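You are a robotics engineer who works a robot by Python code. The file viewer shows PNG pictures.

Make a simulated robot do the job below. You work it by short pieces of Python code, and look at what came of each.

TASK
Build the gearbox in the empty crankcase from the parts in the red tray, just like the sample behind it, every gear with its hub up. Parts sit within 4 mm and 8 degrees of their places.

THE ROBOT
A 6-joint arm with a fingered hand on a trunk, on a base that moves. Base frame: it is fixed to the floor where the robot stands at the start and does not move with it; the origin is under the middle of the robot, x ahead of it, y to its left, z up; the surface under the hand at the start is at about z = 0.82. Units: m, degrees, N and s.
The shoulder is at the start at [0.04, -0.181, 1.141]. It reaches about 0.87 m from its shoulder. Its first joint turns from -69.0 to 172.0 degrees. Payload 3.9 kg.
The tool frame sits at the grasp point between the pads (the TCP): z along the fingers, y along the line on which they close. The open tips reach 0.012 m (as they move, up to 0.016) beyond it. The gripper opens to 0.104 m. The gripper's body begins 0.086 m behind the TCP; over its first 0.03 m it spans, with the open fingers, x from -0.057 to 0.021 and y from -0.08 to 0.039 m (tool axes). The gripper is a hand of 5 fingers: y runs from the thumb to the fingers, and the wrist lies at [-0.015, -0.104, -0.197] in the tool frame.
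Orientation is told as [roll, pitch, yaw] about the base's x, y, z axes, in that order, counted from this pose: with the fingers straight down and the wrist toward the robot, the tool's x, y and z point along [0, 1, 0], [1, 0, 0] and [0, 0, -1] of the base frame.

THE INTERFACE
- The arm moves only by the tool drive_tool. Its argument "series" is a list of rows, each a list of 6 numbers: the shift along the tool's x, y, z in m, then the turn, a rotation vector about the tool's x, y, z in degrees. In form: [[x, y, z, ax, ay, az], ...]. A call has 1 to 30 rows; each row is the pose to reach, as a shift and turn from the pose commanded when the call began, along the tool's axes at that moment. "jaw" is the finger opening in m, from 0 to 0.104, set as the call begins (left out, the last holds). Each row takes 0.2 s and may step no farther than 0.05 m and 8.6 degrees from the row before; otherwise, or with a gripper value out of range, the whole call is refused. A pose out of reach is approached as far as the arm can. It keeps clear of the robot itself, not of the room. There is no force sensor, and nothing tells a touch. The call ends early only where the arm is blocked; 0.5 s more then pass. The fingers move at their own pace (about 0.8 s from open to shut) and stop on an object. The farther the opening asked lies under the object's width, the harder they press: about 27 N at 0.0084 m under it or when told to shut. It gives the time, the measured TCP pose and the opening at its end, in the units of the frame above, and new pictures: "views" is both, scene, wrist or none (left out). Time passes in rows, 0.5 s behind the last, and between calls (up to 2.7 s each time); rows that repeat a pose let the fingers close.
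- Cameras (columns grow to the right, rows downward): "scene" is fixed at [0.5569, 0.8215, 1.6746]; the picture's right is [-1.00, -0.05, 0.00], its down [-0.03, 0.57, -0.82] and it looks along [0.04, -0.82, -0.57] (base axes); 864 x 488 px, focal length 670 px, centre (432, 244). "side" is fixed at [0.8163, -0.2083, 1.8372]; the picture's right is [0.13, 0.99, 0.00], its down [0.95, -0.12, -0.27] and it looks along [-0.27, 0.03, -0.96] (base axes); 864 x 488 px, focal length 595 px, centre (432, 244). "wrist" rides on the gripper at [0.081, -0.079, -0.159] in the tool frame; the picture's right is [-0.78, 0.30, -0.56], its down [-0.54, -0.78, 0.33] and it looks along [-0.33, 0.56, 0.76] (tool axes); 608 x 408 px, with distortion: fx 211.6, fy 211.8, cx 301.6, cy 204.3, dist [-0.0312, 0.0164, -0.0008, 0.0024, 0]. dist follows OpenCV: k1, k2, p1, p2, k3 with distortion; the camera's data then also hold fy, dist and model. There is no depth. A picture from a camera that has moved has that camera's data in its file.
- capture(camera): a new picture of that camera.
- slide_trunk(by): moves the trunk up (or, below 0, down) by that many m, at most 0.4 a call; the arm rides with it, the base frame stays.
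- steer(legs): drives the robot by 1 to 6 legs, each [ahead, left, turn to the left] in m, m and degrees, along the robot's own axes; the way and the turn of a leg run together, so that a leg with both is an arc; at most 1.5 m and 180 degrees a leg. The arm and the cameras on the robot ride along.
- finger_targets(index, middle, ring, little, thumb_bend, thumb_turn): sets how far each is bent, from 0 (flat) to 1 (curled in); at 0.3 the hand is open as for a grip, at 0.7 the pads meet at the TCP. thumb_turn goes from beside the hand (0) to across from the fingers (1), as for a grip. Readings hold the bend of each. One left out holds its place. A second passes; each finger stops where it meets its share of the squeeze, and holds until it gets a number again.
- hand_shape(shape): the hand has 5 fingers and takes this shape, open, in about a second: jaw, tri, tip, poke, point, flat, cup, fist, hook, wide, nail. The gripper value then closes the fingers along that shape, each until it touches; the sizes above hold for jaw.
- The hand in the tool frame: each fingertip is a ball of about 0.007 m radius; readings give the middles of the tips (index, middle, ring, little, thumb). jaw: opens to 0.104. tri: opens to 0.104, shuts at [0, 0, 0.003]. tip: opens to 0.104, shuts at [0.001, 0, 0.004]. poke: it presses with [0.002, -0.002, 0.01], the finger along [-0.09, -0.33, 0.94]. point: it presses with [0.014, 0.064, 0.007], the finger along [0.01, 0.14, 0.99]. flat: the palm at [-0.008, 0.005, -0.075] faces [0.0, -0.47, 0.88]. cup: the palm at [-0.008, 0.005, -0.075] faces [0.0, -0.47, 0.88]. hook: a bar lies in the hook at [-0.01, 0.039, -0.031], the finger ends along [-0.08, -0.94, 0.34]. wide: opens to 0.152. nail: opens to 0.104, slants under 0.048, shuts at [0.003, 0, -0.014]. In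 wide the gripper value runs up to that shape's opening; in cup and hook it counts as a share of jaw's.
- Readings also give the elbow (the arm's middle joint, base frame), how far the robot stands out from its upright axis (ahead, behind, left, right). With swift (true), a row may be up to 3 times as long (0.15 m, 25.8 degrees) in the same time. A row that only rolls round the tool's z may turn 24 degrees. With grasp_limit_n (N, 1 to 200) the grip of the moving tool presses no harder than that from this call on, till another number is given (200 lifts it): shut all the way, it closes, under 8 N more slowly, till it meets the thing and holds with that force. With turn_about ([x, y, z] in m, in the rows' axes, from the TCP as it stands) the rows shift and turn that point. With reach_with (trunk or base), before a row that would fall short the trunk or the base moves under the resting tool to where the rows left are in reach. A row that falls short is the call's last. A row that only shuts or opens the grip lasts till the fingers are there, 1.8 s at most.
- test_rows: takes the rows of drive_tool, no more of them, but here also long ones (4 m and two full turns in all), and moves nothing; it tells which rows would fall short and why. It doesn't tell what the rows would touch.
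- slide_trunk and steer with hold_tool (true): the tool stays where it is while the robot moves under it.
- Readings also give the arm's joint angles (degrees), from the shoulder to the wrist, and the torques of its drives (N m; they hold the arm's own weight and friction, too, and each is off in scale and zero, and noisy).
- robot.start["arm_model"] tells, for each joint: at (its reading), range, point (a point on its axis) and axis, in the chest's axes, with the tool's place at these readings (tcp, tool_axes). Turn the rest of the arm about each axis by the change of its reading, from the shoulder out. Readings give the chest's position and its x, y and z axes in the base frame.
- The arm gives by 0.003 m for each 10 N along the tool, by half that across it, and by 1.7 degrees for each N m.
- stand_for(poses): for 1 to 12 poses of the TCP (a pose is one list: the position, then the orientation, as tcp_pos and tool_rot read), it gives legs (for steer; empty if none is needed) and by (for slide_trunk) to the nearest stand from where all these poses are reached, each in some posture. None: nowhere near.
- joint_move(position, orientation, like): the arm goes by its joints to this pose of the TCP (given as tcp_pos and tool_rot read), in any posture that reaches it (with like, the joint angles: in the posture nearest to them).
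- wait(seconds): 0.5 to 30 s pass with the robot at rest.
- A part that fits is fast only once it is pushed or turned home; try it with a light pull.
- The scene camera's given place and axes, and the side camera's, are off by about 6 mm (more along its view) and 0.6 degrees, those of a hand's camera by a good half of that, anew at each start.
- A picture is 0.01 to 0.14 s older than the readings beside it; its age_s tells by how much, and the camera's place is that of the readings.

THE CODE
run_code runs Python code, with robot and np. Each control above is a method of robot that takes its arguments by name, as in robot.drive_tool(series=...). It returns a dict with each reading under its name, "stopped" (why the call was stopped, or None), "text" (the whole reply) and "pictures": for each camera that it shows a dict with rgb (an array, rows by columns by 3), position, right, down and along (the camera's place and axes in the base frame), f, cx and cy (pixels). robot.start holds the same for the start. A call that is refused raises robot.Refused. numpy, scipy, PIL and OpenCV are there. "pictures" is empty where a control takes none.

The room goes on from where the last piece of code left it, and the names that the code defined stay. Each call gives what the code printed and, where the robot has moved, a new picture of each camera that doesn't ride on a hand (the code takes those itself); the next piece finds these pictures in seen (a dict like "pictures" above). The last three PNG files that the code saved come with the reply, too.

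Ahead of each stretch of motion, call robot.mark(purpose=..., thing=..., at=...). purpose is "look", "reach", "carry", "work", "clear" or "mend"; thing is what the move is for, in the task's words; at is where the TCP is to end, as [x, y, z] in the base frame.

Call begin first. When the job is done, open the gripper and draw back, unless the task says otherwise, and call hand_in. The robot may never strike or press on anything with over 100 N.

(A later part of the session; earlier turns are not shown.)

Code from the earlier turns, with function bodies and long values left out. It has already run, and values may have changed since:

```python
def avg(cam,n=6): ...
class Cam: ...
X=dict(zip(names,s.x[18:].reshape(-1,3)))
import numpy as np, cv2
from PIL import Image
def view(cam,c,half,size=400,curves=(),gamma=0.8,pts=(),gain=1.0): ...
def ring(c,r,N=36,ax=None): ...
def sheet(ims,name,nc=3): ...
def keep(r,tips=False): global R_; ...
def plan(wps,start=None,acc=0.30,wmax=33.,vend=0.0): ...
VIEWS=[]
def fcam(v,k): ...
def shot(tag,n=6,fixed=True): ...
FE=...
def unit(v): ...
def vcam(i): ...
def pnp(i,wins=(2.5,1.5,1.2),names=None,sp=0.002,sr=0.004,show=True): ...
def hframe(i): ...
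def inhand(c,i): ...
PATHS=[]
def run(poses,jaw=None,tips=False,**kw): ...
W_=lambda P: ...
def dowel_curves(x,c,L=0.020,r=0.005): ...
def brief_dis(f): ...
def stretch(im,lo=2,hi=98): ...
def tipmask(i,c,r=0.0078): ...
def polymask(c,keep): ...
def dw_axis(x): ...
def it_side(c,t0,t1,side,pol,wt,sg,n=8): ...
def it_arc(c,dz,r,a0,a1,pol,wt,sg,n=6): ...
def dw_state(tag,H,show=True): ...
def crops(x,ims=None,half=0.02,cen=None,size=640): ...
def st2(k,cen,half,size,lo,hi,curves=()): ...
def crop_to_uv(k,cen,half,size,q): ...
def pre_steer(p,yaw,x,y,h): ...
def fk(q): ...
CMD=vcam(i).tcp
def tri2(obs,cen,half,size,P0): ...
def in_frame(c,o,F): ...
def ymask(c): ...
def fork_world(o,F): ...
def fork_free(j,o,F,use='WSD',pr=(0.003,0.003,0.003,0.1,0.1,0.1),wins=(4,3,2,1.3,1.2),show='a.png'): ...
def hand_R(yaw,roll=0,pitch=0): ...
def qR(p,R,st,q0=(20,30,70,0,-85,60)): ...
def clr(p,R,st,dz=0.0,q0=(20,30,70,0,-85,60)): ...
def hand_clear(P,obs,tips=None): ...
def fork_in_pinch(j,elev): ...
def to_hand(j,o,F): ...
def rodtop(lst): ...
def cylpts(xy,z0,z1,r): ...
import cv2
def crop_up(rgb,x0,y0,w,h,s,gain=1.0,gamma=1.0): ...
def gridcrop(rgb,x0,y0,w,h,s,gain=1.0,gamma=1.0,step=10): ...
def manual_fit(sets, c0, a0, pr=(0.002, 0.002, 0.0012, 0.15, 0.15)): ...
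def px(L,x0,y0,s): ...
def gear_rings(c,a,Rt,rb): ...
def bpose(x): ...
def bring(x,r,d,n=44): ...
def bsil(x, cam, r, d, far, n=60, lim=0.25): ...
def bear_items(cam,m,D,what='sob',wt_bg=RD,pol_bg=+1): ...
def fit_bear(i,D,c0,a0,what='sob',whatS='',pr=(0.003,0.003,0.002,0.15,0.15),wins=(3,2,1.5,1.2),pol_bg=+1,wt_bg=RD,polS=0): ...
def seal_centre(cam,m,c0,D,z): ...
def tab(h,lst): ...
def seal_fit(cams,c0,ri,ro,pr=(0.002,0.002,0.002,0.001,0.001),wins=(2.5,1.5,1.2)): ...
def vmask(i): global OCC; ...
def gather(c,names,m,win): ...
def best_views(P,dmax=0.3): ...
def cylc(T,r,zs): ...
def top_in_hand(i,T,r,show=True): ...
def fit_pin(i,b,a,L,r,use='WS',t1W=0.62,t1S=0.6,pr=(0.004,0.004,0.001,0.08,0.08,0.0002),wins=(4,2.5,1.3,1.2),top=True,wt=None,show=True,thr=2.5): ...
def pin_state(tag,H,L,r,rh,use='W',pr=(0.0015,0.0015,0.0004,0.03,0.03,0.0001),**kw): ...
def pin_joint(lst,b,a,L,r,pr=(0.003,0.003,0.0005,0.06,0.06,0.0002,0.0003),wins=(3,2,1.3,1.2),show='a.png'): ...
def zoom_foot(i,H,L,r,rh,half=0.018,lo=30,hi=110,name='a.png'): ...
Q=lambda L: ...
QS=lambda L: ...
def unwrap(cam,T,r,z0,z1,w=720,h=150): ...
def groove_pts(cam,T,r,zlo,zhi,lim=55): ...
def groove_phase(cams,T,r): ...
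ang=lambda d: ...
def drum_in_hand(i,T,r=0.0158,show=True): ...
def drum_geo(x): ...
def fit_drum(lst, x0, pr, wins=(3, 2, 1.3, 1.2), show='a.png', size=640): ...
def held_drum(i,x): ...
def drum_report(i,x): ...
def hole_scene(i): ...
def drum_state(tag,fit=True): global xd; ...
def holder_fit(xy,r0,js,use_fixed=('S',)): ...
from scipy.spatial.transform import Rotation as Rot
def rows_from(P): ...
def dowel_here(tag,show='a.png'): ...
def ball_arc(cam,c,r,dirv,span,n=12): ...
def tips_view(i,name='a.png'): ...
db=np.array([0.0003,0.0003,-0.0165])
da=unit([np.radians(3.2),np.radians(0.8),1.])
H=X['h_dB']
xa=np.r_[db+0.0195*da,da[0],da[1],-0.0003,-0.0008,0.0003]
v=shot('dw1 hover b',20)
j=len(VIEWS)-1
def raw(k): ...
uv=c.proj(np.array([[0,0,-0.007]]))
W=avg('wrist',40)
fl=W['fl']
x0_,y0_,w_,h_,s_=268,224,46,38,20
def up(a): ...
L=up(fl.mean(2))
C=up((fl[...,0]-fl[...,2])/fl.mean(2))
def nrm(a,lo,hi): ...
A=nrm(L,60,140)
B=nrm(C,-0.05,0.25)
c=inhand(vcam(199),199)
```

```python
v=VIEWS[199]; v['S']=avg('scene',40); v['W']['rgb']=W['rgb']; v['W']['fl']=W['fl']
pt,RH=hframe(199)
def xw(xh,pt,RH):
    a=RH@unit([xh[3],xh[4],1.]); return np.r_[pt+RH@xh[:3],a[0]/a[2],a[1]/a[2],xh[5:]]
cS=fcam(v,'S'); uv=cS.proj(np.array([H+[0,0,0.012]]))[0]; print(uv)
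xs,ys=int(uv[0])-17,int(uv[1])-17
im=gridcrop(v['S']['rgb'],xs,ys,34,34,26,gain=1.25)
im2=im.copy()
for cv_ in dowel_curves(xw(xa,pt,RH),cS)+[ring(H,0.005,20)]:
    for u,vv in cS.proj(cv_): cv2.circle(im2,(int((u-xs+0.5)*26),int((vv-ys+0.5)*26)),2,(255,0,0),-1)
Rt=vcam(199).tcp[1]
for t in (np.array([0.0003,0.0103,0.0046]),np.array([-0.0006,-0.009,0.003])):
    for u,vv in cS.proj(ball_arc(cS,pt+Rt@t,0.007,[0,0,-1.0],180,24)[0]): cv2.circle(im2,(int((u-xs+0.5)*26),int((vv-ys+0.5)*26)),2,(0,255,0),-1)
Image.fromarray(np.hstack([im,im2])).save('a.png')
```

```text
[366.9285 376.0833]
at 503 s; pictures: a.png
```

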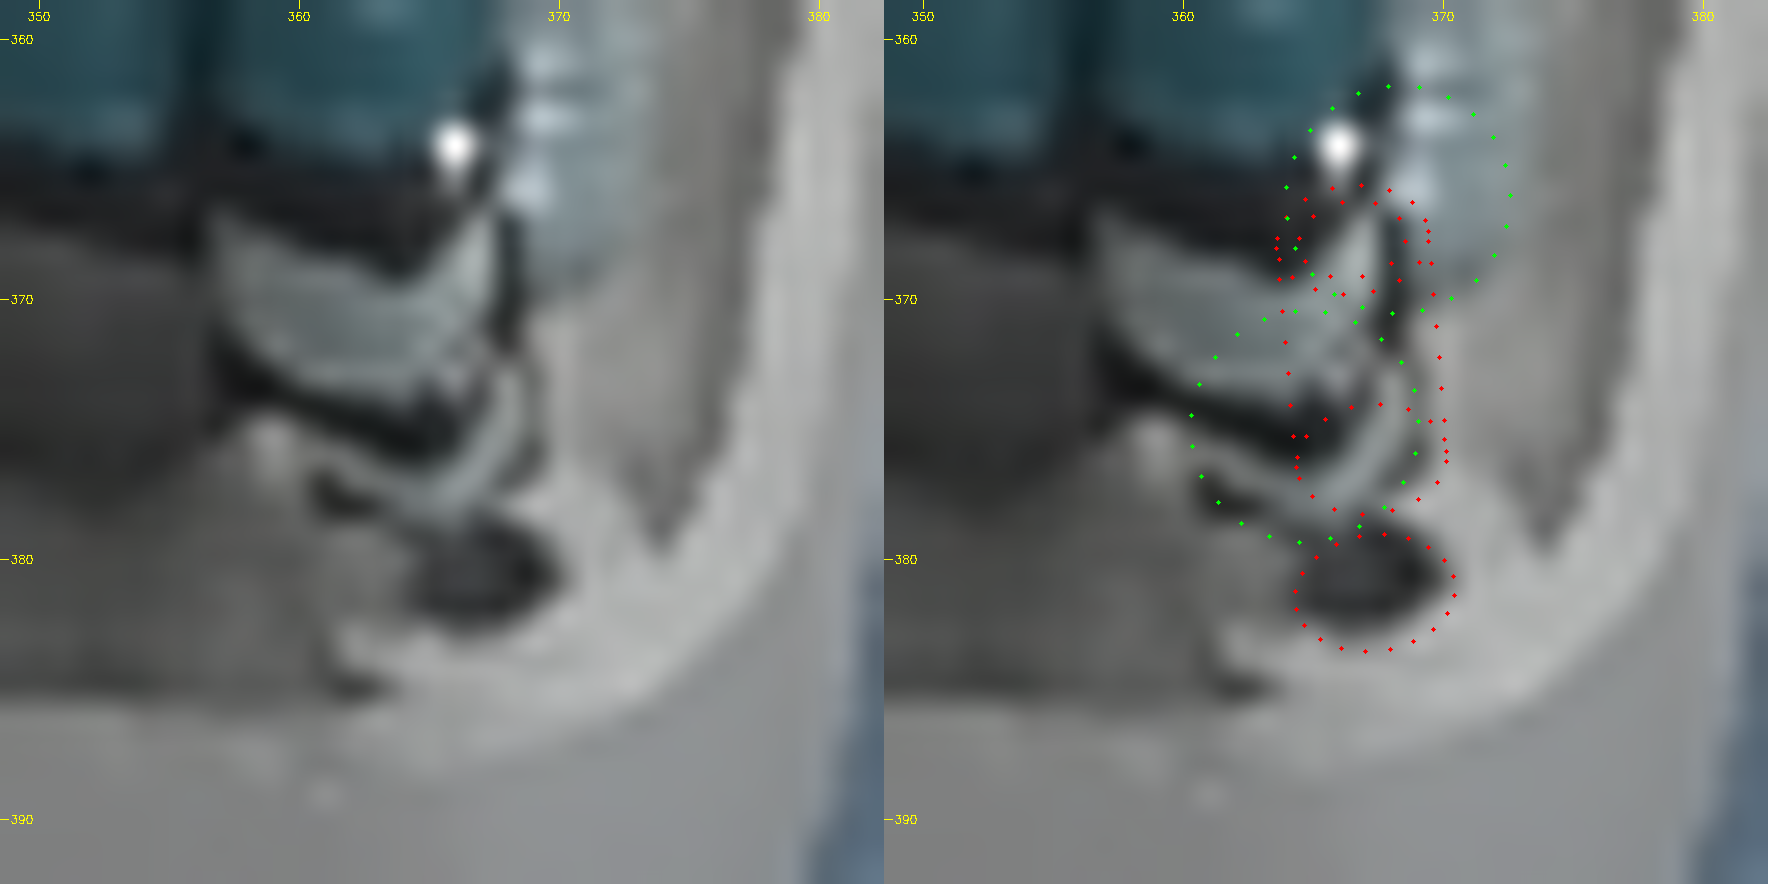

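```python
def rawcrop(k,curves,gain=1.4,x0_=276,y0_=228,w_=32,h_=28,s_=20,img=None):
    c=inhand(vcam(k),k); a=VIEWS[k]['W']['fl'] if img is None else img
    im=np.clip(cv2.resize(a[y0_:y0_+h_,x0_:x0_+w_].astype(np.float32),None,fx=s_,fy=s_,interpolation=cv2.INTER_CUBIC)*gain,0,255).astype(np.uint8)
    for cv_ in curves(c):
        for u,vv in c.proj(cv_): cv2.circle(im,(int((u-x0_+0.5)*s_),int((vv-y0_+0.5)*s_)),2,(255,255,0),-1)
    return im
Image.fromarray(np.vstack([np.hstack([rawcrop(k,lambda c:dowel_curves(xa,c)) for k in (197,198,199)]),np.hstack([rawcrop(k,lambda c:[]) for k in (197,198,199)])])).save('a.png')
print(np.round(xa,4))
```

```text
[ 0.0014  0.0006  0.003   0.0558  0.0139 -0.0003 -0.0008  0.0003]
at 503 s; pictures: a.png
```

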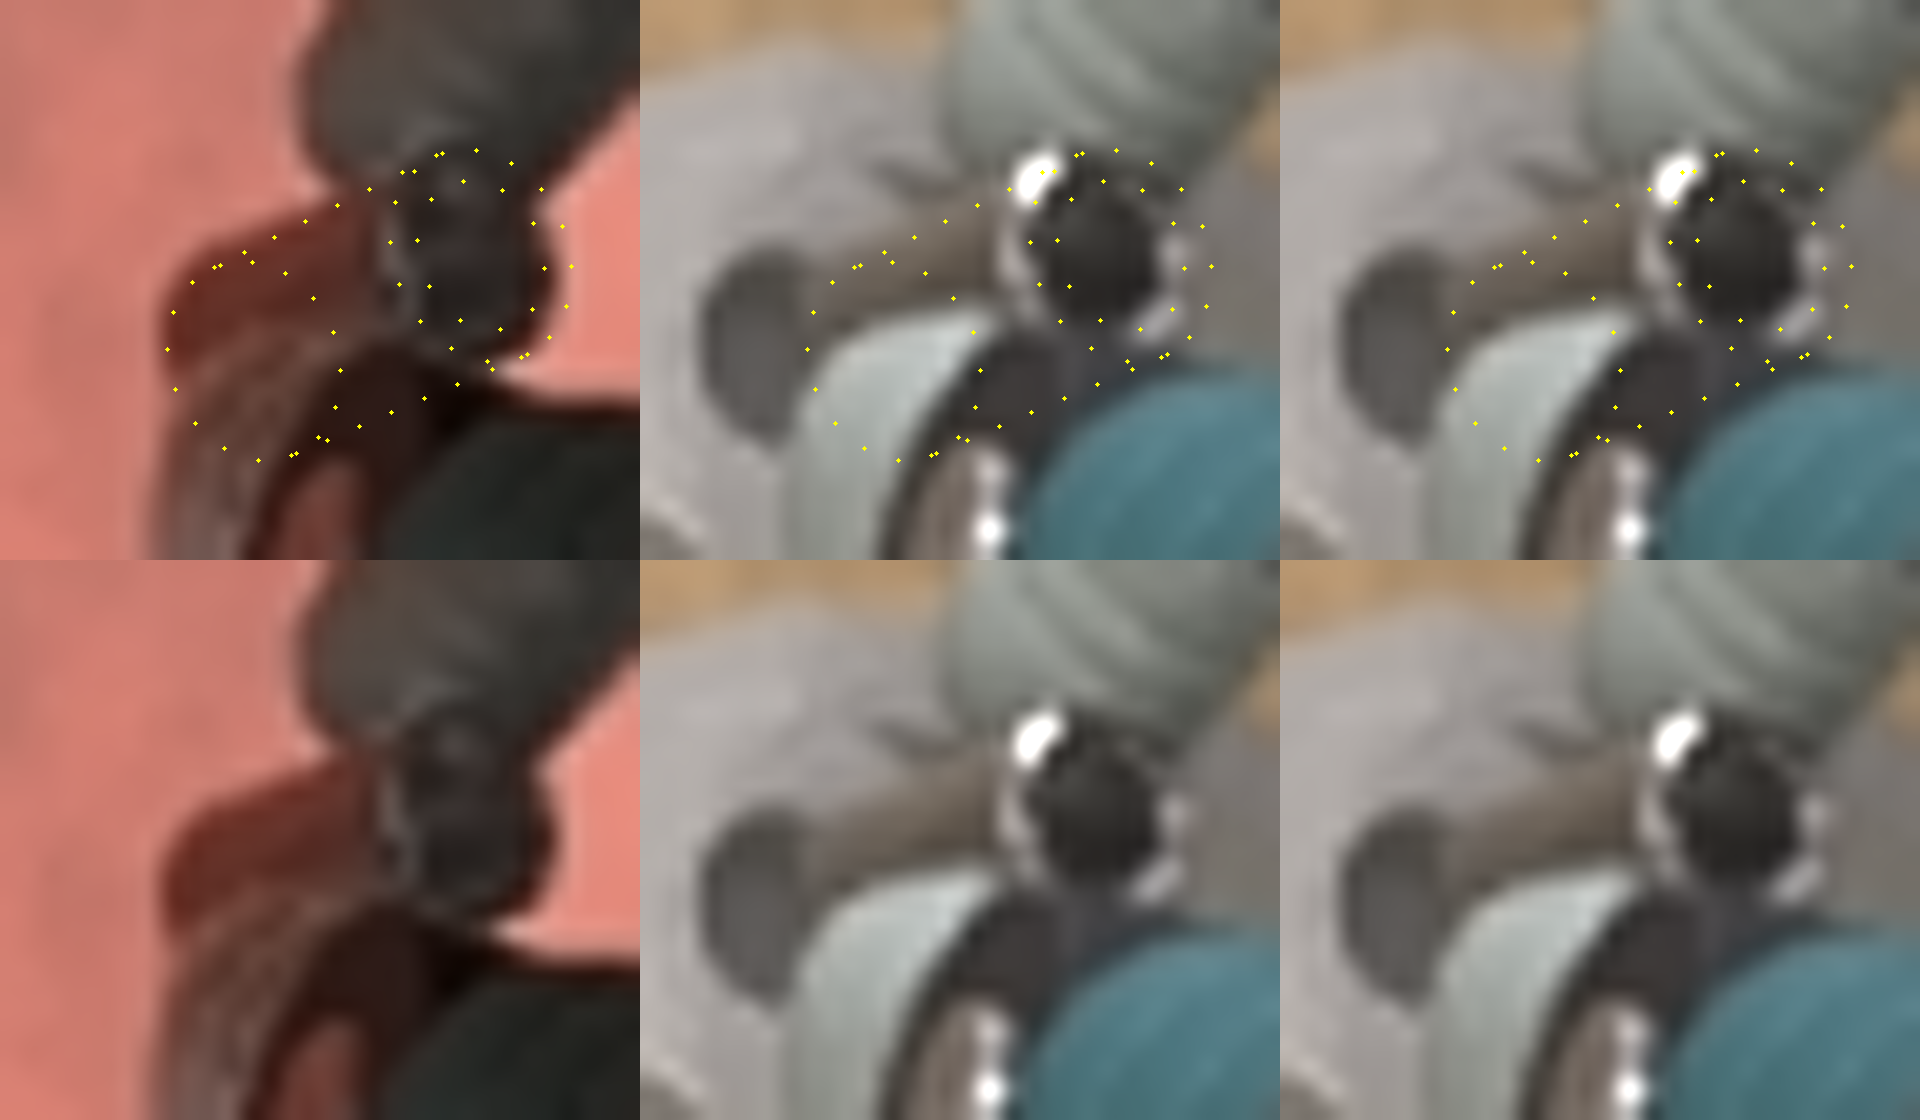

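```python
import copy
c=inhand(vcam(199),199); print(np.abs(np.asarray(c.img,float)-VIEWS[199]['W']['fl']).mean(), c.img.dtype)
c2=copy.copy(c); im=np.zeros_like(c.img); im[244,294]=255; c2.img=im
# 3D point that projects to (294,244)
from scipy.optimize import least_squares
s=least_squares(lambda q: c.proj(np.array([[q[0],q[1],-0.007]]))[0]-[294,244],[0,0],x_scale=0.001); Pq=np.array([[*s.x,-0.007]])
o=np.asarray(view(c2,np.array([0,0,-0.007]),0.018,800,[],gain=1.0)).astype(float).mean(2)
yy,xx=np.mgrid[:800,:800]; print('dot',(o*xx).sum()/o.sum(),(o*yy).sum()/o.sum())
c2.img=np.zeros_like(c.img)
o=np.asarray(view(c2,np.array([0,0,-0.007]),0.018,800,[Pq],gain=1.0)).astype(float).mean(2); print('overlay',(o*xx).sum()/o.sum(),(o*yy).sum()/o.sum())
print(np.round(c.proj(dowel_curves(xa,c)[0]).max(0),2))
import dis
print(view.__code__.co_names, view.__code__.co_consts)
```

```text
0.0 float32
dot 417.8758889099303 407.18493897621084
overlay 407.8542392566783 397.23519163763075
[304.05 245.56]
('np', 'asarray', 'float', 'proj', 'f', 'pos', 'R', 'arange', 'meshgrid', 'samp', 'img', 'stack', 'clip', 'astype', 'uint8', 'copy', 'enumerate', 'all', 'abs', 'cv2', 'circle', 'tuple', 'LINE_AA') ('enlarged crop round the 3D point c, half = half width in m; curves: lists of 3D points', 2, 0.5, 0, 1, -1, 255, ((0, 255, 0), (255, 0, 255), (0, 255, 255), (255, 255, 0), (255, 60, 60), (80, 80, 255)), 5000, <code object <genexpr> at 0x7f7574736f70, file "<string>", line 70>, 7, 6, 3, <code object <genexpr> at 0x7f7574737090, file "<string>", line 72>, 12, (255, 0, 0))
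at 503 s; pictures: none, as the robot has not moved
```

```python
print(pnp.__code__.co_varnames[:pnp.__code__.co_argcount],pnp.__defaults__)
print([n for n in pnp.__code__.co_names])
c=vcam(199)
im=cv2.resize(np.clip(c.img*1.15,0,255).astype(np.uint8),None,fx=2.5,fy=2.5,interpolation=cv2.INTER_CUBIC)
for k in X:
    try:
        p_=np.asarray(X[k],float)
        if p_.shape!=(3,): continue
        if (p_-c.pos)@c.R[:,2]<0.02 and (p_-c.pos)@c.R[2]<0.02: continue
        u=c.proj(p_[None])[0]
        if 0<u[0]<608 and 0<u[1]<408: cv2.circle(im,tuple((u*2.5).astype(int)),2,(255,0,0),-1); cv2.putText(im,k,tuple((u*2.5+4).astype(int)),cv2.FONT_HERSHEY_SIMPLEX,0.4,(255,255,0),1)
    except Exception as e: pass
Image.fromarray(im).save('a.png')
```

```text
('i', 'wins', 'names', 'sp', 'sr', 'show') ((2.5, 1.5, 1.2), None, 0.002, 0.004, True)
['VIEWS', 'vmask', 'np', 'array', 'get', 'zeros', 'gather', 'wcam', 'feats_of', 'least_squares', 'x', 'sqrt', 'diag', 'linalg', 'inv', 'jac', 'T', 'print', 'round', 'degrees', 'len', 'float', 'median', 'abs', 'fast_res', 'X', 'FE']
at 503 s; pictures: a.png
```

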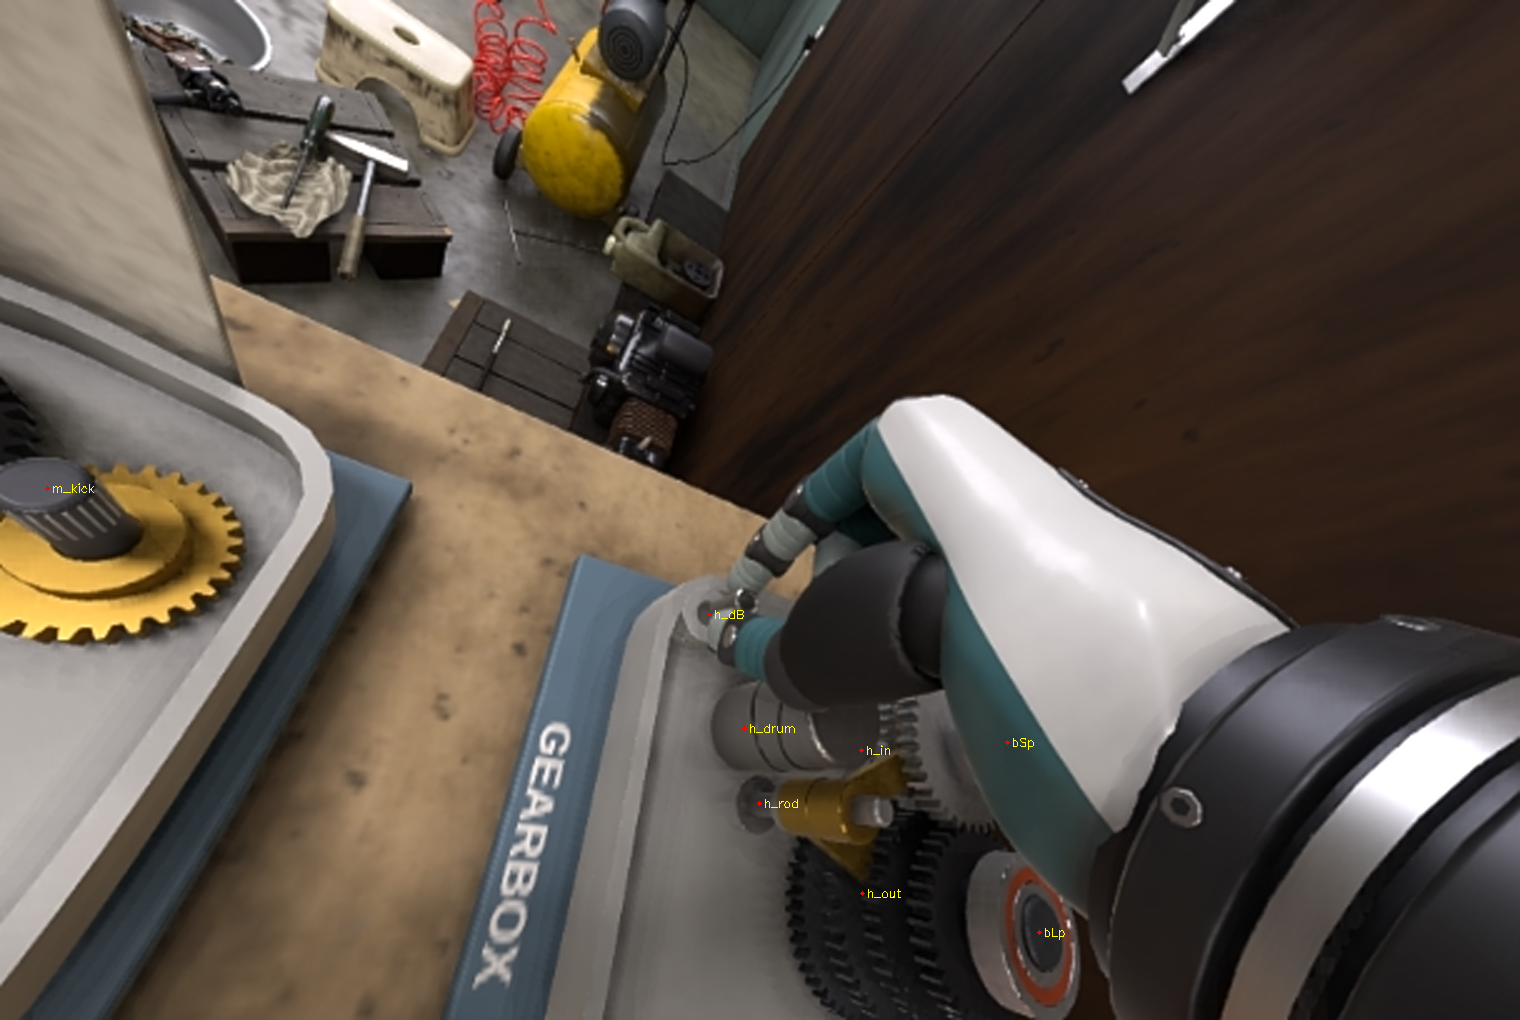

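```python
print([k for k in FE]); print(FE['h_dB'], FE.get('m_kick'))
def hole_off(i,H,angs=np.arange(-75,76,10),r=0.005,show=False):
    c=vcam(i); d=unit(np.r_[(H-c.pos)[:2],0]); out=[]
    # edge points of the dark hole, searched radially in the plane of its rim
    pts=[]
    for a in angs:
        e=Rot.from_euler('z',a,degrees=True).apply(d); rr=np.arange(0.003,0.0075,0.0001)
        uv=c.proj(H+rr[:,None]*e); L=cv2.remap(c.img.mean(2).astype(np.float32),(uv[:,0]-0.5).astype(np.float32)[None],(uv[:,1]-0.5).astype(np.float32)[None],cv2.INTER_CUBIC)[0]
        lo,hi=L[:6].mean(),L[-6:].mean()
        if hi-lo<20: continue
        k=np.argmax(L>(lo+hi)/2); pts.append((a,rr[k-1]+0.0001*((lo+hi)/2-L[k-1])/(L[k]-L[k-1]),e))
    return pts
pts=hole_off(199,H,np.arange(-120,121,10))
print([(int(a),round(r*1000,2)) for a,r,e in pts])
```

```text
['h_kick', 'h_out', 'h_in', 'h_rod', 'h_drum', 'h_dA', 'h_dB', 'd1', 'd2', 'd3', 'd4', 's1', 's2', 's3', 's4', 'gold', 'ringA', 'ringB', 'fk1', 'm_out', 'bL', 'fk2', 's3b', 'bLp', 'bS', 'bSp', 'hold_k', 'hold_r', 'hold_d']
[(np.float64(0.005090112169517522), 1, None, None)] None
[(-120, np.float64(4.09)), (-10, np.float64(4.25)), (30, np.float64(6.16)), (40, np.float64(5.56)), (50, np.float64(5.21)), (60, np.float64(5.29)), (70, np.float64(5.37)), (80, np.float64(5.39)), (90, np.float64(5.36)), (100, np.float64(5.41)), (110, np.float64(5.39)), (120, np.float64(5.4))]
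at 503 s; pictures: none, as the robot has not moved
```

```python
def hole_fit(i,H,a0=50,a1=200,rs=0.00012):
    pts=[p for p in hole_off(i,H,np.arange(a0,a1+1,7.5))]
    A=np.array([[e[0],e[1],1] for a,r,e in pts]); b=np.array([r-0.00509 for a,r,e in pts])
    A2=np.vstack([A/0.00015,[0,0,1/rs]]); b2=np.r_[b/0.00015,0]
    s,*_=np.linalg.lstsq(A2,b2,rcond=None); sd=np.sqrt(np.diag(np.linalg.inv(A2.T@A2)))
    print('  hole seen off by',np.round(s*1000,2),'sd',np.round(sd*1000,2),[(int(a),round(float(r)*1000,2)) for a,r,e in pts])
    return s[:2]
ho=hole_fit(199,H,50,190)
c=vcam(199)
sheet([view(c,H,0.016,700,[ring(H,0.00509,24),ring(H+np.r_[ho,0],0.00509,24)],gain=1.3),view(c,X['m_kick'],0.02,700,[ring(X['m_kick'],0.008,24)],gain=1.3)],'a.png',2)
```

```text
hole seen off by [-0.24  0.11  0.06] sd [0.11 0.07 0.09] [(50, 5.21), (57, 5.29), (65, 5.36), (72, 5.37), (80, 5.39), (87, 5.4), (95, 5.38), (102, 5.39), (110, 5.39), (117, 5.38), (125, 5.49), (132, 5.46), (140, 5.38), (147, 5.29), (155, 5.27), (162, 5.25), (170, 5.34), (177, 5.42), (185, 5.33)]
at 503 s; pictures: a.png
```

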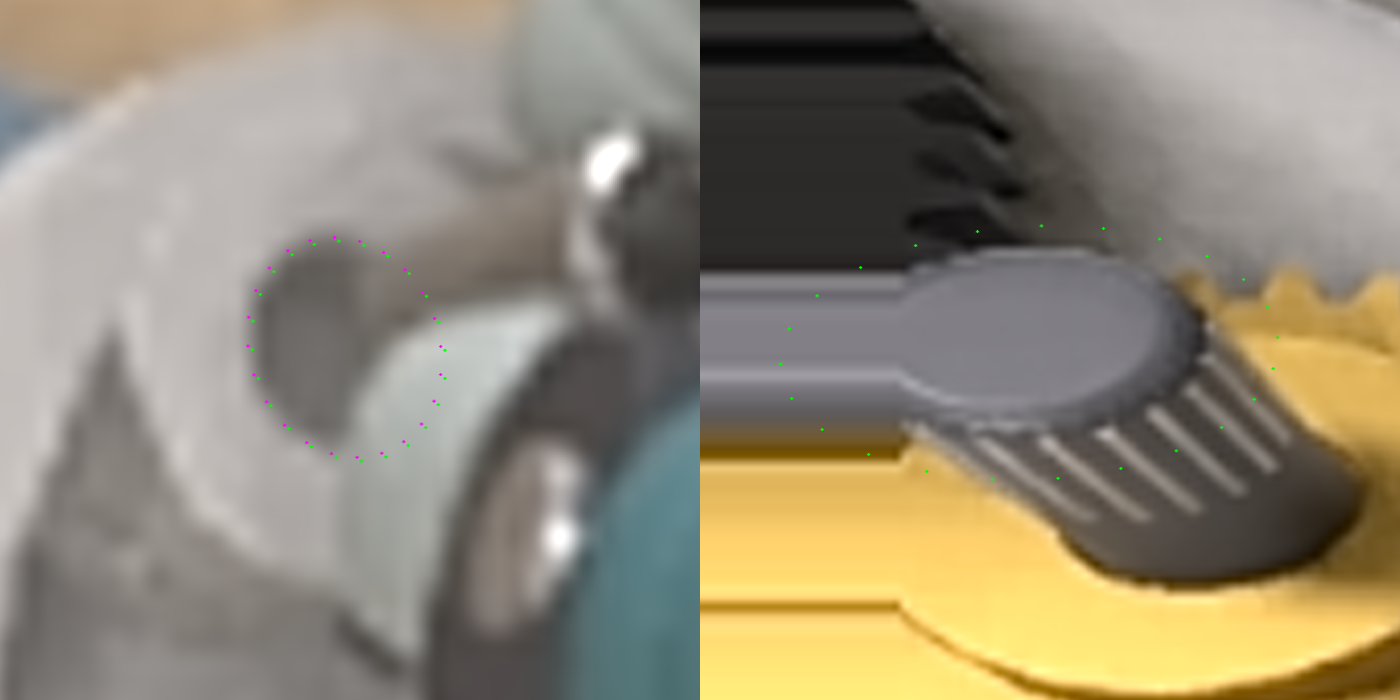

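```python
db=np.array([0.0005,0.00015,-0.0170]); da=unit([np.radians(2.8),np.radians(1.8),1.])
p,R=CMD
pn=p+np.array([-0.0001,0.0021,-0.0060])
r=run(plan([(pn,R,0.02)],acc=0.1),tips=True)
i=dw_state('dw1 low',H)
ho=hole_fit(i,H,50,180)
```

```text
t 503.7 tcp [0.6981, 0.0629, 0.9003] [0.7, -3.1, 76.8] w 0.004 stop None q [45.9, 12.6, 53.7, 41.6, -76.3, -54.9] base [0.0263, -0.0355, 30.6] chest z 1.3087
bend [0.66, 0.99, 1.0, 1.0, 0.69, 1.0] tips [[0.0016, 0.0117, 0.0042], [-0.0092, -0.002, -0.0566], [-0.0244, -0.0059, -0.0635], [-0.0371, -0.0056, -0.069], [-0.0006, -0.0099, 0.003]]
  off cmd mm [ 0.3 -2.2  1.8] deg [-0.12 -0.08 -0.18]
  view 200 dw1 low settled [0.6969 0.0643 0.8987] [ 0.79 -2.94 76.81] off cmd mm [-0.9 -0.8  0.2]
  pnp 200 mm [ 0.29 -0.53  0.65] deg [ 0.04 -0.03 -0.01] sd [0.97 0.44 0.78] {'bLp': (22, 0.17)}
  real [0.6972 0.0638 0.8993] -cmd [-0.6 -1.3  0.8] bottom-hole [-0.54  0.91  3.31] axis [-1.   0.1] torq [20.75, 3.23, -0.58, 7.26, -0.09, 0.55, 0.01]
  hole seen off by [-1.08  0.67  0.14] sd [0.12 0.08 0.1 ] [(57, 6.37), (65, 5.96), (72, 5.97), (80, 6.23), (87, 6.45), (95, 6.56), (102, 6.53), (110, 6.48), (117, 6.46), (125, 6.43), (132, 6.37), (140, 6.3), (147, 6.22), (155, 6.11), (162, 6.11), (170, 6.03), (177, 5.96)]
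at 504 s; pictures: scene, side, a.png
```

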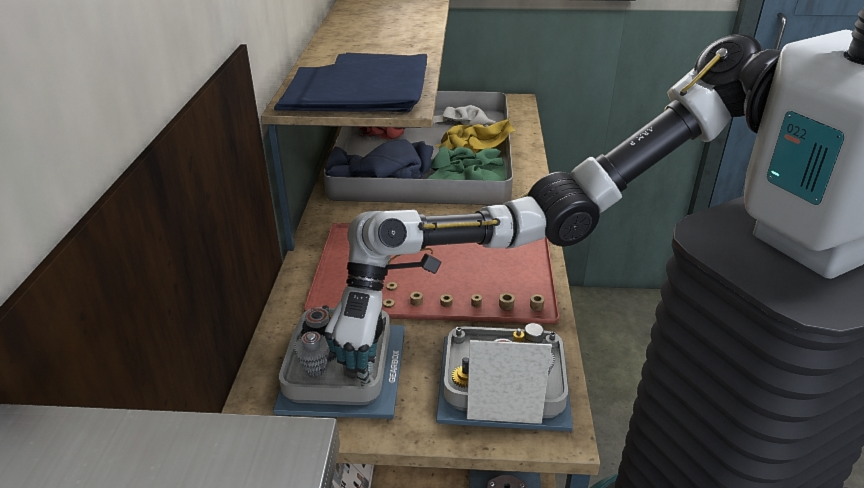

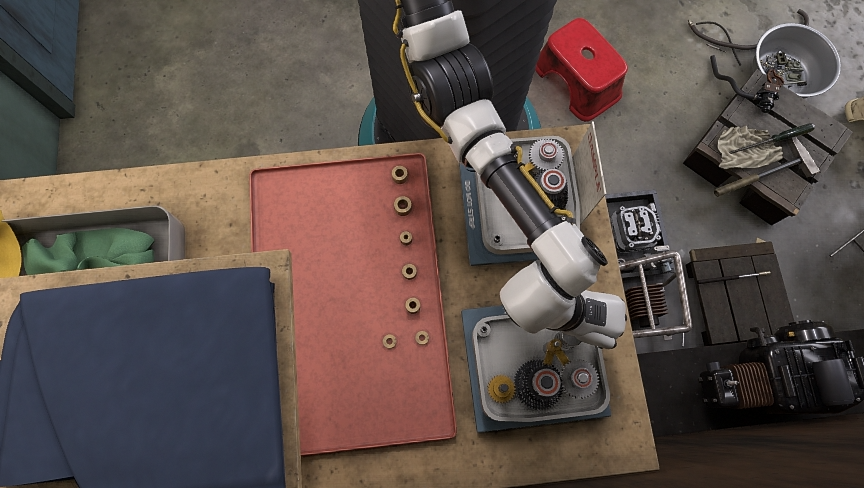

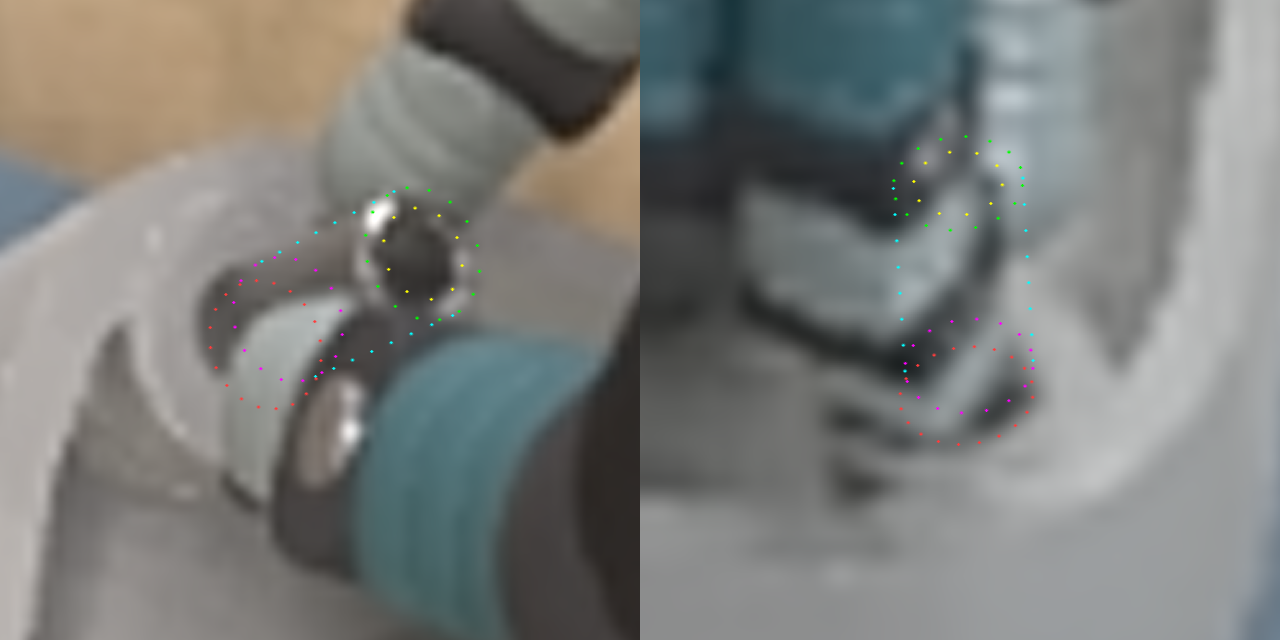

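```python
def undist_dir(c,uv):
    K=np.array([[c.f,0,c.cx],[0,c.fy,c.cy],[0,0,1.]]); n=cv2.undistortPoints(np.asarray(uv,np.float64).reshape(-1,1,2),K,np.asarray(c.dist,float)).reshape(-1,2)
    return np.c_[n,np.ones(len(n))]
c=vcam(199); q=c.proj(np.array([H])); d=undist_dir(c,q)[0]
print(unit(H-c.pos), unit(c.R@d), unit(c.R.T@d))
REG=[(0.820,[(330,430),(400,390),(700,530),(660,570),(580,545),(430,960),(180,980),(420,500)]),   # table
     (0.826,[(545,715),(585,715),(520,1000),(470,990)]),  # lettering
     (0.0,[(440,0),(740,0),(720,300),(690,440),(470,280)]),  # floor things
     (0.875,[(120,460),(250,490),(245,600),(100,650),(20,640),(200,560)])]  # sample's brass gear teeth
print(X.get('m_kick'),[ (k,np.round(X[k],4)) for k in X if 'gold' in k])
```

```text
[ 0.4345  0.3222 -0.8411] [ 0.4932 -0.5641 -0.6622] [ 0.4345  0.3222 -0.8411]
[0.5383 0.039  0.9089] [('gold', array([ 0.6317, -0.2702,  0.8387]))]
at 504 s; pictures: none, as the robot has not moved
```

```python
def rel_step(i,j,regs,show=False):
    a,b=vcam(i),vcam(j)
    ga=np.clip(a.img.mean(2),0,255).astype(np.float32); gb=np.clip(b.img.mean(2),0,255).astype(np.float32)
    gb=gb*ga[:200].mean()/gb[:200].mean()
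    S=3; A=np.clip(cv2.resize(ga,None,fx=S,fy=S,interpolation=cv2.INTER_CUBIC),0,255).astype(np.uint8); B=np.clip(cv2.resize(gb,None,fx=S,fy=S,interpolation=cv2.INTER_CUBIC),0,255).astype(np.uint8)
    PP=[];UV=[];ID=[]
    for n,(z,poly) in enumerate(regs):
        m=np.zeros(A.shape,np.uint8); cv2.fillPoly(m,[(np.array(poly)/2.5*S).astype(np.int32)],255); m=cv2.erode(m,np.ones((15,15),np.uint8))
        f=cv2.goodFeaturesToTrack(A,60,0.02,14,mask=m,blockSize=9)
        if f is None: continue
        ua=(f.reshape(-1,2)+0.5)/S; D=undist_dir(a,ua)@a.R; Pw=a.pos+D*((z-a.pos[2])/D[:,2])[:,None]
        g0=(b.proj(Pw)*S-0.5).astype(np.float32).reshape(-1,1,2)
        g,st,err=cv2.calcOpticalFlowPyrLK(A,B,f,g0.copy(),winSize=(27,27),maxLevel=1,flags=cv2.OPTFLOW_USE_INITIAL_FLOW,criteria=(3,60,0.001))
        ok=st.ravel()==1; PP.append(Pw[ok]); UV.append((g.reshape(-1,2)[ok]+0.5)/S); ID+= [n]*ok.sum()
    PP=np.vstack(PP);UV=np.vstack(UV);ID=np.array(ID)
    def cam(x):
        c=copy.copy(b); c.pos=b.pos+x[:3]; c.R=b.R@Rot.from_rotvec(x[3:]).as_matrix().T; return c
    s=least_squares(lambda x:(cam(x).proj(PP)-UV).ravel(),np.zeros(6),x_scale=1e-3,loss='soft_l1',f_scale=0.1)
    e=np.linalg.norm(cam(s.x).proj(PP)-UV,axis=1)
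    c=cam(s.x); Rr=Rot.from_rotvec(s.x[3:]).as_matrix(); pt=b.tcp[0]; ptn=c.pos+Rr@(pt-b.pos)
    print('  tcp corr mm',np.round((ptn-pt)*1000,2),'rot',np.round(np.degrees(s.x[3:]),2),'step',np.round((ptn-a.tcp[0])*1000,2),[(n,int((ID==n).sum()),round(float(np.median(e[ID==n])),2)) for n in set(ID)])
    return c,ptn,Rr
c200,pt200,Rr=rel_step(199,200,REG)
pt,RH=hframe(200)
print('bottom-hole',np.round((pt200+Rr@RH@db-H)*1000,2), 'hole px model', c200.proj(H[None]), 'seen', vcam(200).proj((H+np.r_[ho,0])[None]))
```

```text
tcp corr mm [ 1.27 -0.22 -1.01] rot [-0.12 -0.   -0.03] step [ 0.68  2.63 -6.53] [(np.int64(0), 60, 0.11), (np.int64(1), 31, 0.11), (np.int64(2), 60, 0.14), (np.int64(3), 22, 0.14)]
bottom-hole [0.73 0.65 2.3 ] hole px model [[286.0538 246.5982]] seen [[285.7406 246.4899]]
at 504 s; pictures: none, as the robot has not moved
```

```python
v=VIEWS[200]; v['S']=avg('scene',40)
def scrop(v,xs,ys,w=24,s=34,gain=1.25,curves=()):
    cS=fcam(v,'S'); a=v['S']['fl']
    im=np.clip(cv2.resize(a[ys:ys+w,xs:xs+w].astype(np.float32),None,fx=s,fy=s,interpolation=cv2.INTER_CUBIC)*gain,0,255).astype(np.uint8)
    for n,cv_ in enumerate(curves):
        for u,vv in cS.proj(cv_): cv2.circle(im,(int((u-xs)*s),int((vv-ys)*s)),2,(255,0,0) if n<len(curves)-1 else (0,255,0),-1)
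    return im
xb=np.r_[db+0.0195*da,da[0],da[1],-0.0001,-0.0008,0.0003]
p199,R199=hframe(199)
a1=scrop(VIEWS[199],354,364,curves=dowel_curves(xw(xb,p199,R199),cS)[1:3]+[ring(H,0.0051,24)])
a2=scrop(v,354,364,curves=dowel_curves(xw(xb,pt200,Rr@RH),cS)[1:3]+[ring(H,0.0051,24)])
Image.fromarray(np.hstack([a1,a2])).save('a.png')
# hand shift in the scene picture
A=VIEWS[199]['S']['fl'].mean(2).astype(np.float32);B=v['S']['fl'].mean(2).astype(np.float32)
def shift(A,B,x0,y0,w,h,init):
    yy,xx=np.mgrid[y0:y0+h,x0:x0+w].astype(np.float32); T=A[y0:y0+h,x0:x0+w]
    from scipy.ndimage import map_coordinates,gaussian_filter
    Bs=gaussian_filter(B,0.7); T=gaussian_filter(A,0.7)[y0:y0+h,x0:x0+w]
    return least_squares(lambda q:(map_coordinates(Bs,[yy+q[1],xx+q[0]],order=3)*q[2]-T).ravel(),[*init,1.],loss='soft_l1',f_scale=4).x
sh=shift(A,B,335,335,38,30,(0,3)); print(sh)
q0=p199+[0.005,0.03,0.04]; print('pred',cS.proj((q0+pt200-p199)[None])-cS.proj(q0[None]), 'per mm x',cS.proj((q0+[0.001,0,0])[None])-cS.proj(q0[None]))
```

```text
[0.     3.     0.9653]
pred [[-0.3703  4.2499]] per mm x [[-0.6443 -0.016 ]]
at 504 s; pictures: a.png
```

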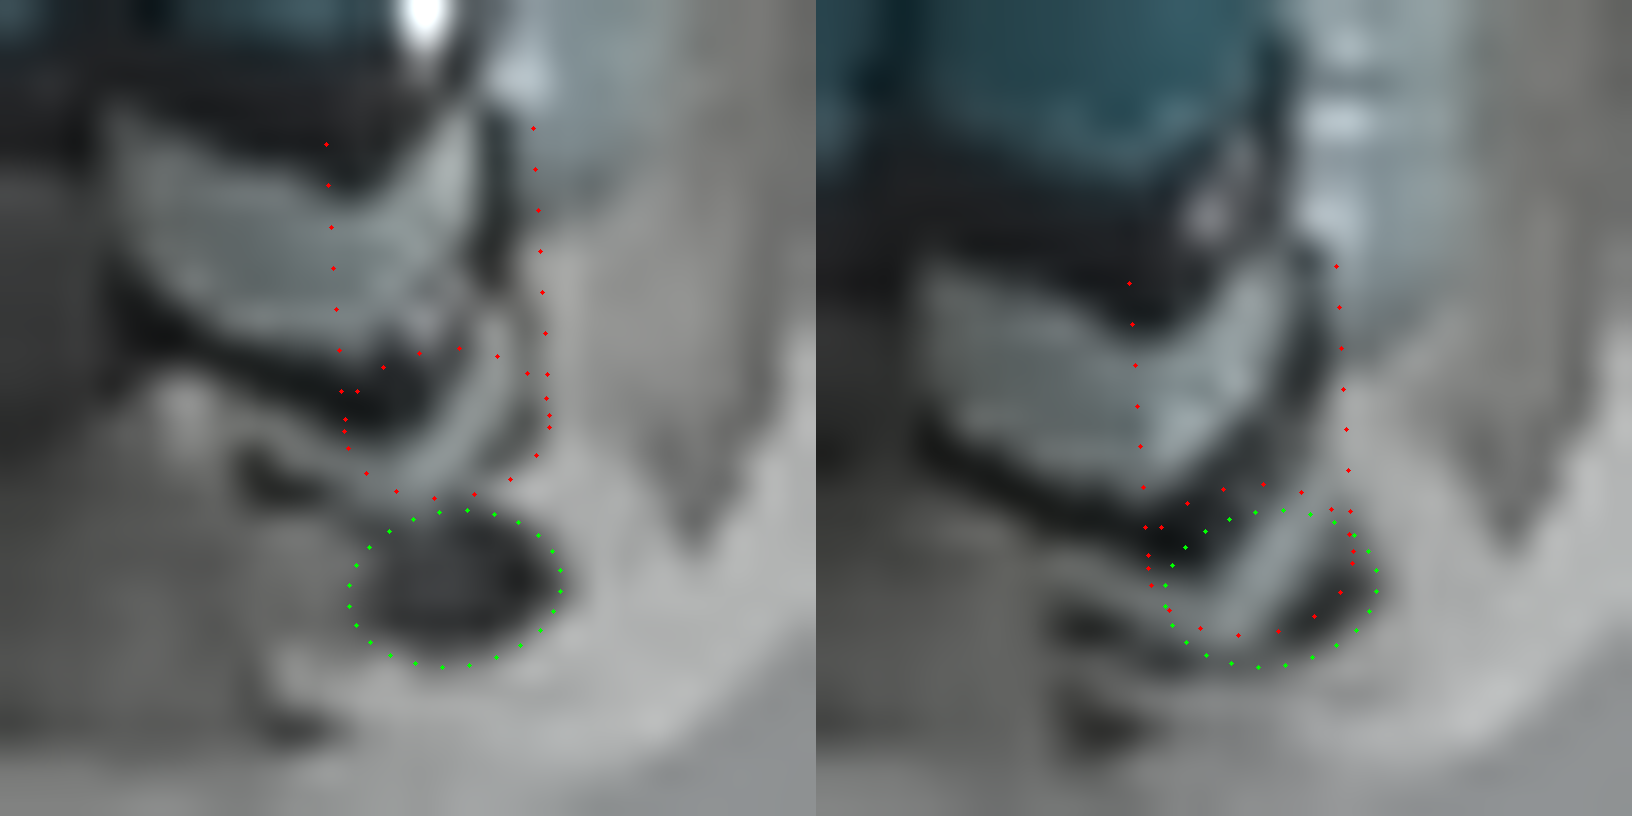

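```python
from scipy.ndimage import map_coordinates,gaussian_filter
def shift(A,B,x0,y0,w,h,init):
    A=A.astype(float);B=B.astype(float)
    yy,xx=np.mgrid[y0:y0+h,x0:x0+w].astype(float)
    Bs=gaussian_filter(B,0.7); T=gaussian_filter(A,0.7)[y0:y0+h,x0:x0+w]
    return least_squares(lambda q:(map_coordinates(Bs,[yy+q[1],xx+q[0]],order=3)*q[2]-T).ravel(),[*init,1.],loss='soft_l1',f_scale=4,diff_step=None).x
print(shift(A,B,335,335,38,28,(0.01,4)), shift(A,B,357,358,14,16,(0.01,4)), shift(A,B,290,380,40,30,(0.01,0.01)))
for k in range(len(PATHS)-3,len(PATHS)): print(np.round(PATHS[k]['start'][0],4),np.round(PATHS[k]['poses'][-1][0],4),len(PATHS[k]['poses']))
print(R_['joint angles'],R_['tcp_pos'])
```

```text
[-0.3927  4.2756  0.9976] [-0.3944  4.1024  1.0075] [ 0.2055 -0.0178  0.9993]
[ 0.4139 -0.3568  0.8418] [ 0.46  -0.345  0.872] 6
[ 0.46  -0.345  0.872] [0.6979 0.063  0.9045] 28
[0.6979 0.063  0.9045] [0.6978 0.0651 0.8985] 2
[45.9, 12.6, 0.0, 53.7, 41.6, -76.3, -54.9] [0.6981, 0.0629, 0.9003]
at 504 s; pictures: none, as the robot has not moved
```

```python
def set_cam(j,c,pt,Rr):
    TRK[j]=(c,pt,Rr)
TRK={}
def rel_chain(j,show=True):
    c,ptn,Rr=rel_step(199,j,REG); pt,RH=hframe(j)
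    b=ptn+Rr@RH@db-H-np.array([-0.24,0.11,0])*1e-3
    print('  bottom-hole',np.round(b*1000,2),'real-cmd',np.round((ptn-CMD[0])*1000,2),'torq',R_['joint torques'])
    v=VIEWS[j]; c.img=vcam(j).img
    xx=xw(xb,ptn,Rr@RH); Hs=H+np.array([-0.24,0.11,0])*1e-3
    if show: sheet([view(k,H+[0,0,0.006],0.02,800,dowel_curves(xx,k)+[ring(Hs,0.0051,20)],gain=1.25) for k in (c,fcam(v,'S'))],'a.png',2)
    TRK[j]=(c,ptn,Rr@RH); return b
def here(tag):
    v=shot(tag,20); j=len(VIEWS)-1; v['S']=avg('scene',20); v['held']=VIEWS[200]['held']; v['d']=VIEWS[199]['d'].copy()
    return j,rel_chain(j)
p,R=CMD
r=run([(p+np.array([-0.0007,-0.0004,-0.0006]),R)],tips=True)
j,b=here('dw1 centred')
```

```text
t 504.1 tcp [0.696, 0.0635, 0.8985] [0.7, -3.1, 76.8] w 0.004 stop None q [45.4, 12.6, 54.3, 41.7, -76.3, -54.7] base [0.0263, -0.0355, 30.6] chest z 1.3087
bend [0.66, 0.99, 1.0, 1.0, 0.69, 1.0] tips [[0.0016, 0.0117, 0.0042], [-0.0092, -0.002, -0.0566], [-0.0244, -0.0059, -0.0635], [-0.0371, -0.0056, -0.069], [-0.0006, -0.0099, 0.003]]
  off cmd mm [-1.1 -1.2  0.6] deg [-0.12 -0.08 -0.18]
  view 201 dw1 centred settled [0.6969 0.0645 0.8967] [ 0.73 -3.   76.82] off cmd mm [-0.2 -0.2 -1.2]
  tcp corr mm [ 0.12 -0.95 -0.54] rot [-0.09  0.03 -0.05] step [-0.49  2.08 -7.38] [(np.int64(0), 60, 0.21), (np.int64(1), 31, 0.08), (np.int64(2), 60, 0.11), (np.int64(3), 22, 0.1)]
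  bottom-hole [-0.19 -0.    1.45] real-cmd [ 0.17 -1.69 -0.46] torq [20.43, 2.64, -0.65, 7.76, -0.19, 0.51, 0.08]
at 504 s; pictures: scene, side, a.png
```

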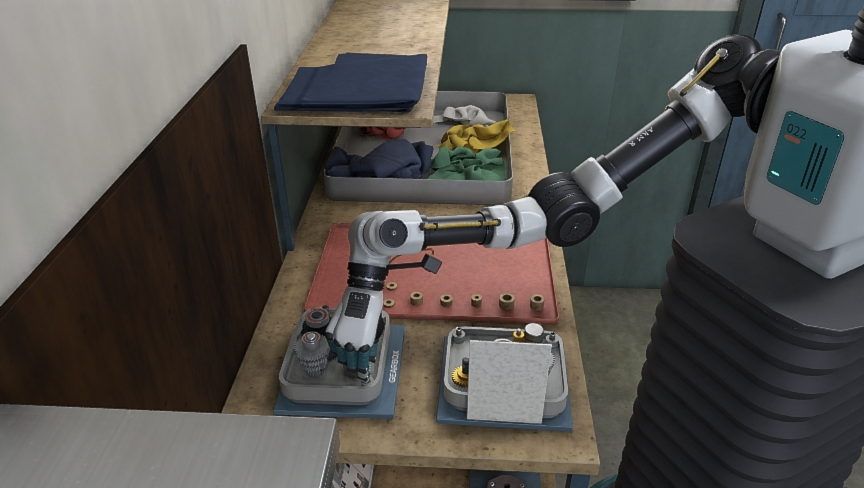

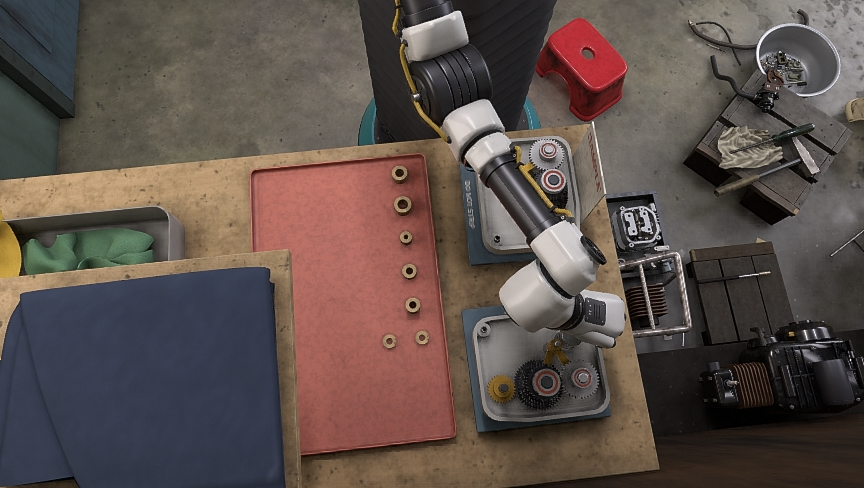

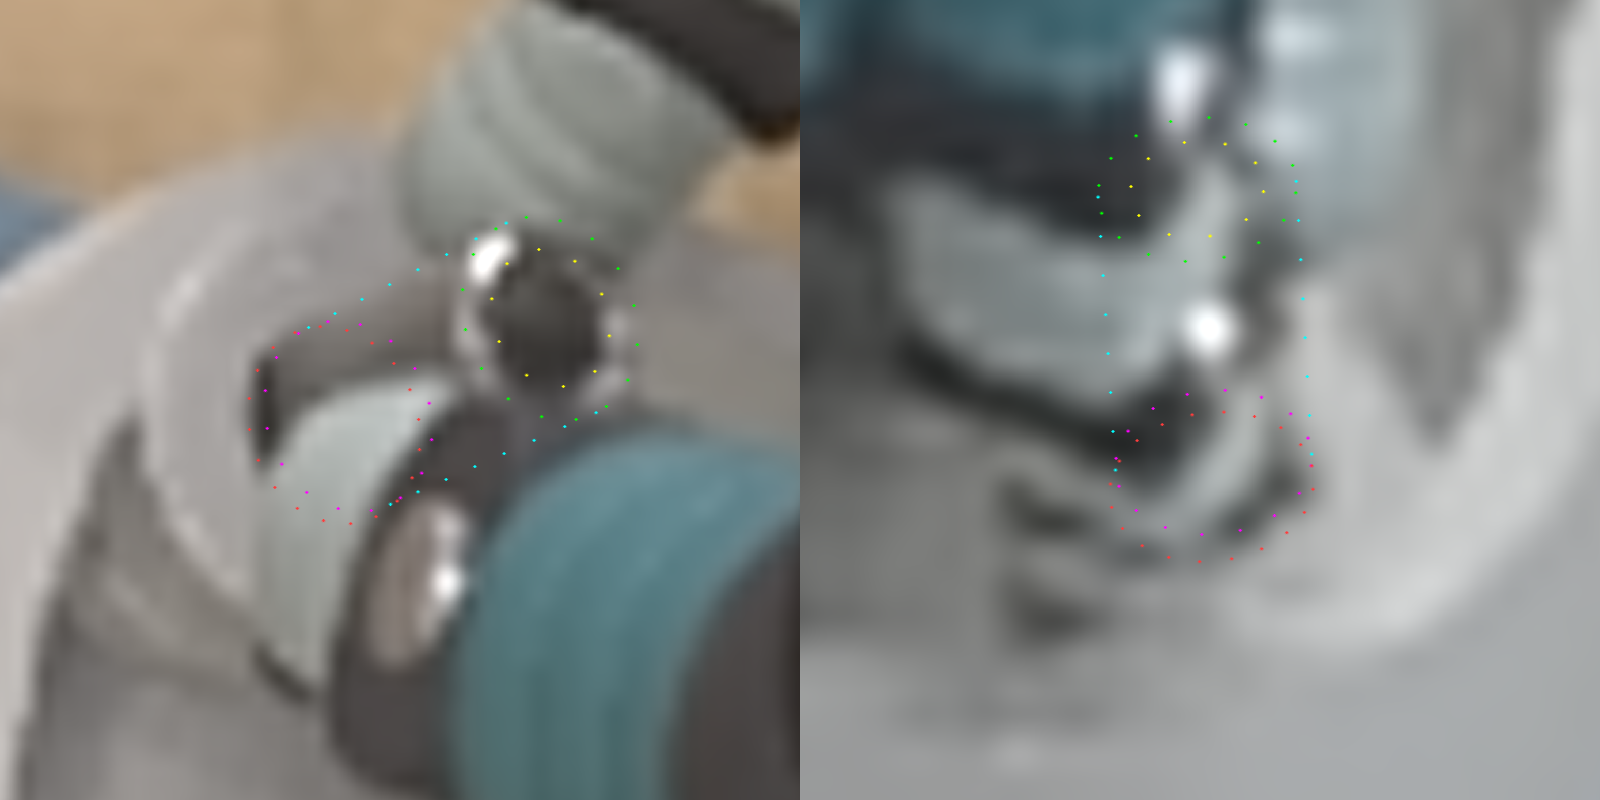

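```python
p,R=CMD
r=run([(p+np.array([-0.0001,0.0,-0.0018]),R),(p+np.array([-0.0001,0.0,-0.0035]),R)],tips=True)
j,b=here('dw1 entering')
```

```text
t 504.9 tcp [0.6966, 0.0627, 0.8979] [0.7, -3.2, 76.8] w 0.004 stop None q [45.4, 12.6, 54.0, 41.7, -76.0, -54.9] base [0.0263, -0.0355, 30.6] chest z 1.3087
bend [0.66, 0.99, 1.0, 1.0, 0.69, 1.0] tips [[0.0016, 0.0117, 0.0042], [-0.0092, -0.002, -0.0566], [-0.0244, -0.0059, -0.0635], [-0.0371, -0.0056, -0.069], [-0.0006, -0.0099, 0.003]]
  off cmd mm [-0.4 -2.   3.5] deg [-0.02 -0.1  -0.18]
  view 202 dw1 entering settled [0.6955 0.0642 0.8962] [ 0.6  -3.24 76.74] off cmd mm [-1.6 -0.6  1.8]
  tcp corr mm [ 1.07 -0.22 -1.57] rot [-0.25  0.18  0.01] step [-0.94  2.44 -8.96] [(np.int64(0), 60, 0.2), (np.int64(1), 31, 0.13), (np.int64(2), 60, 0.15), (np.int64(3), 22, 0.11)]
  bottom-hole [-0.63  0.37 -0.13] real-cmd [-0.18 -1.33  1.47] torq [18.46, 2.53, -0.73, 5.83, -0.22, 0.34, 0.01]
at 505 s; pictures: scene, side, a.png
```

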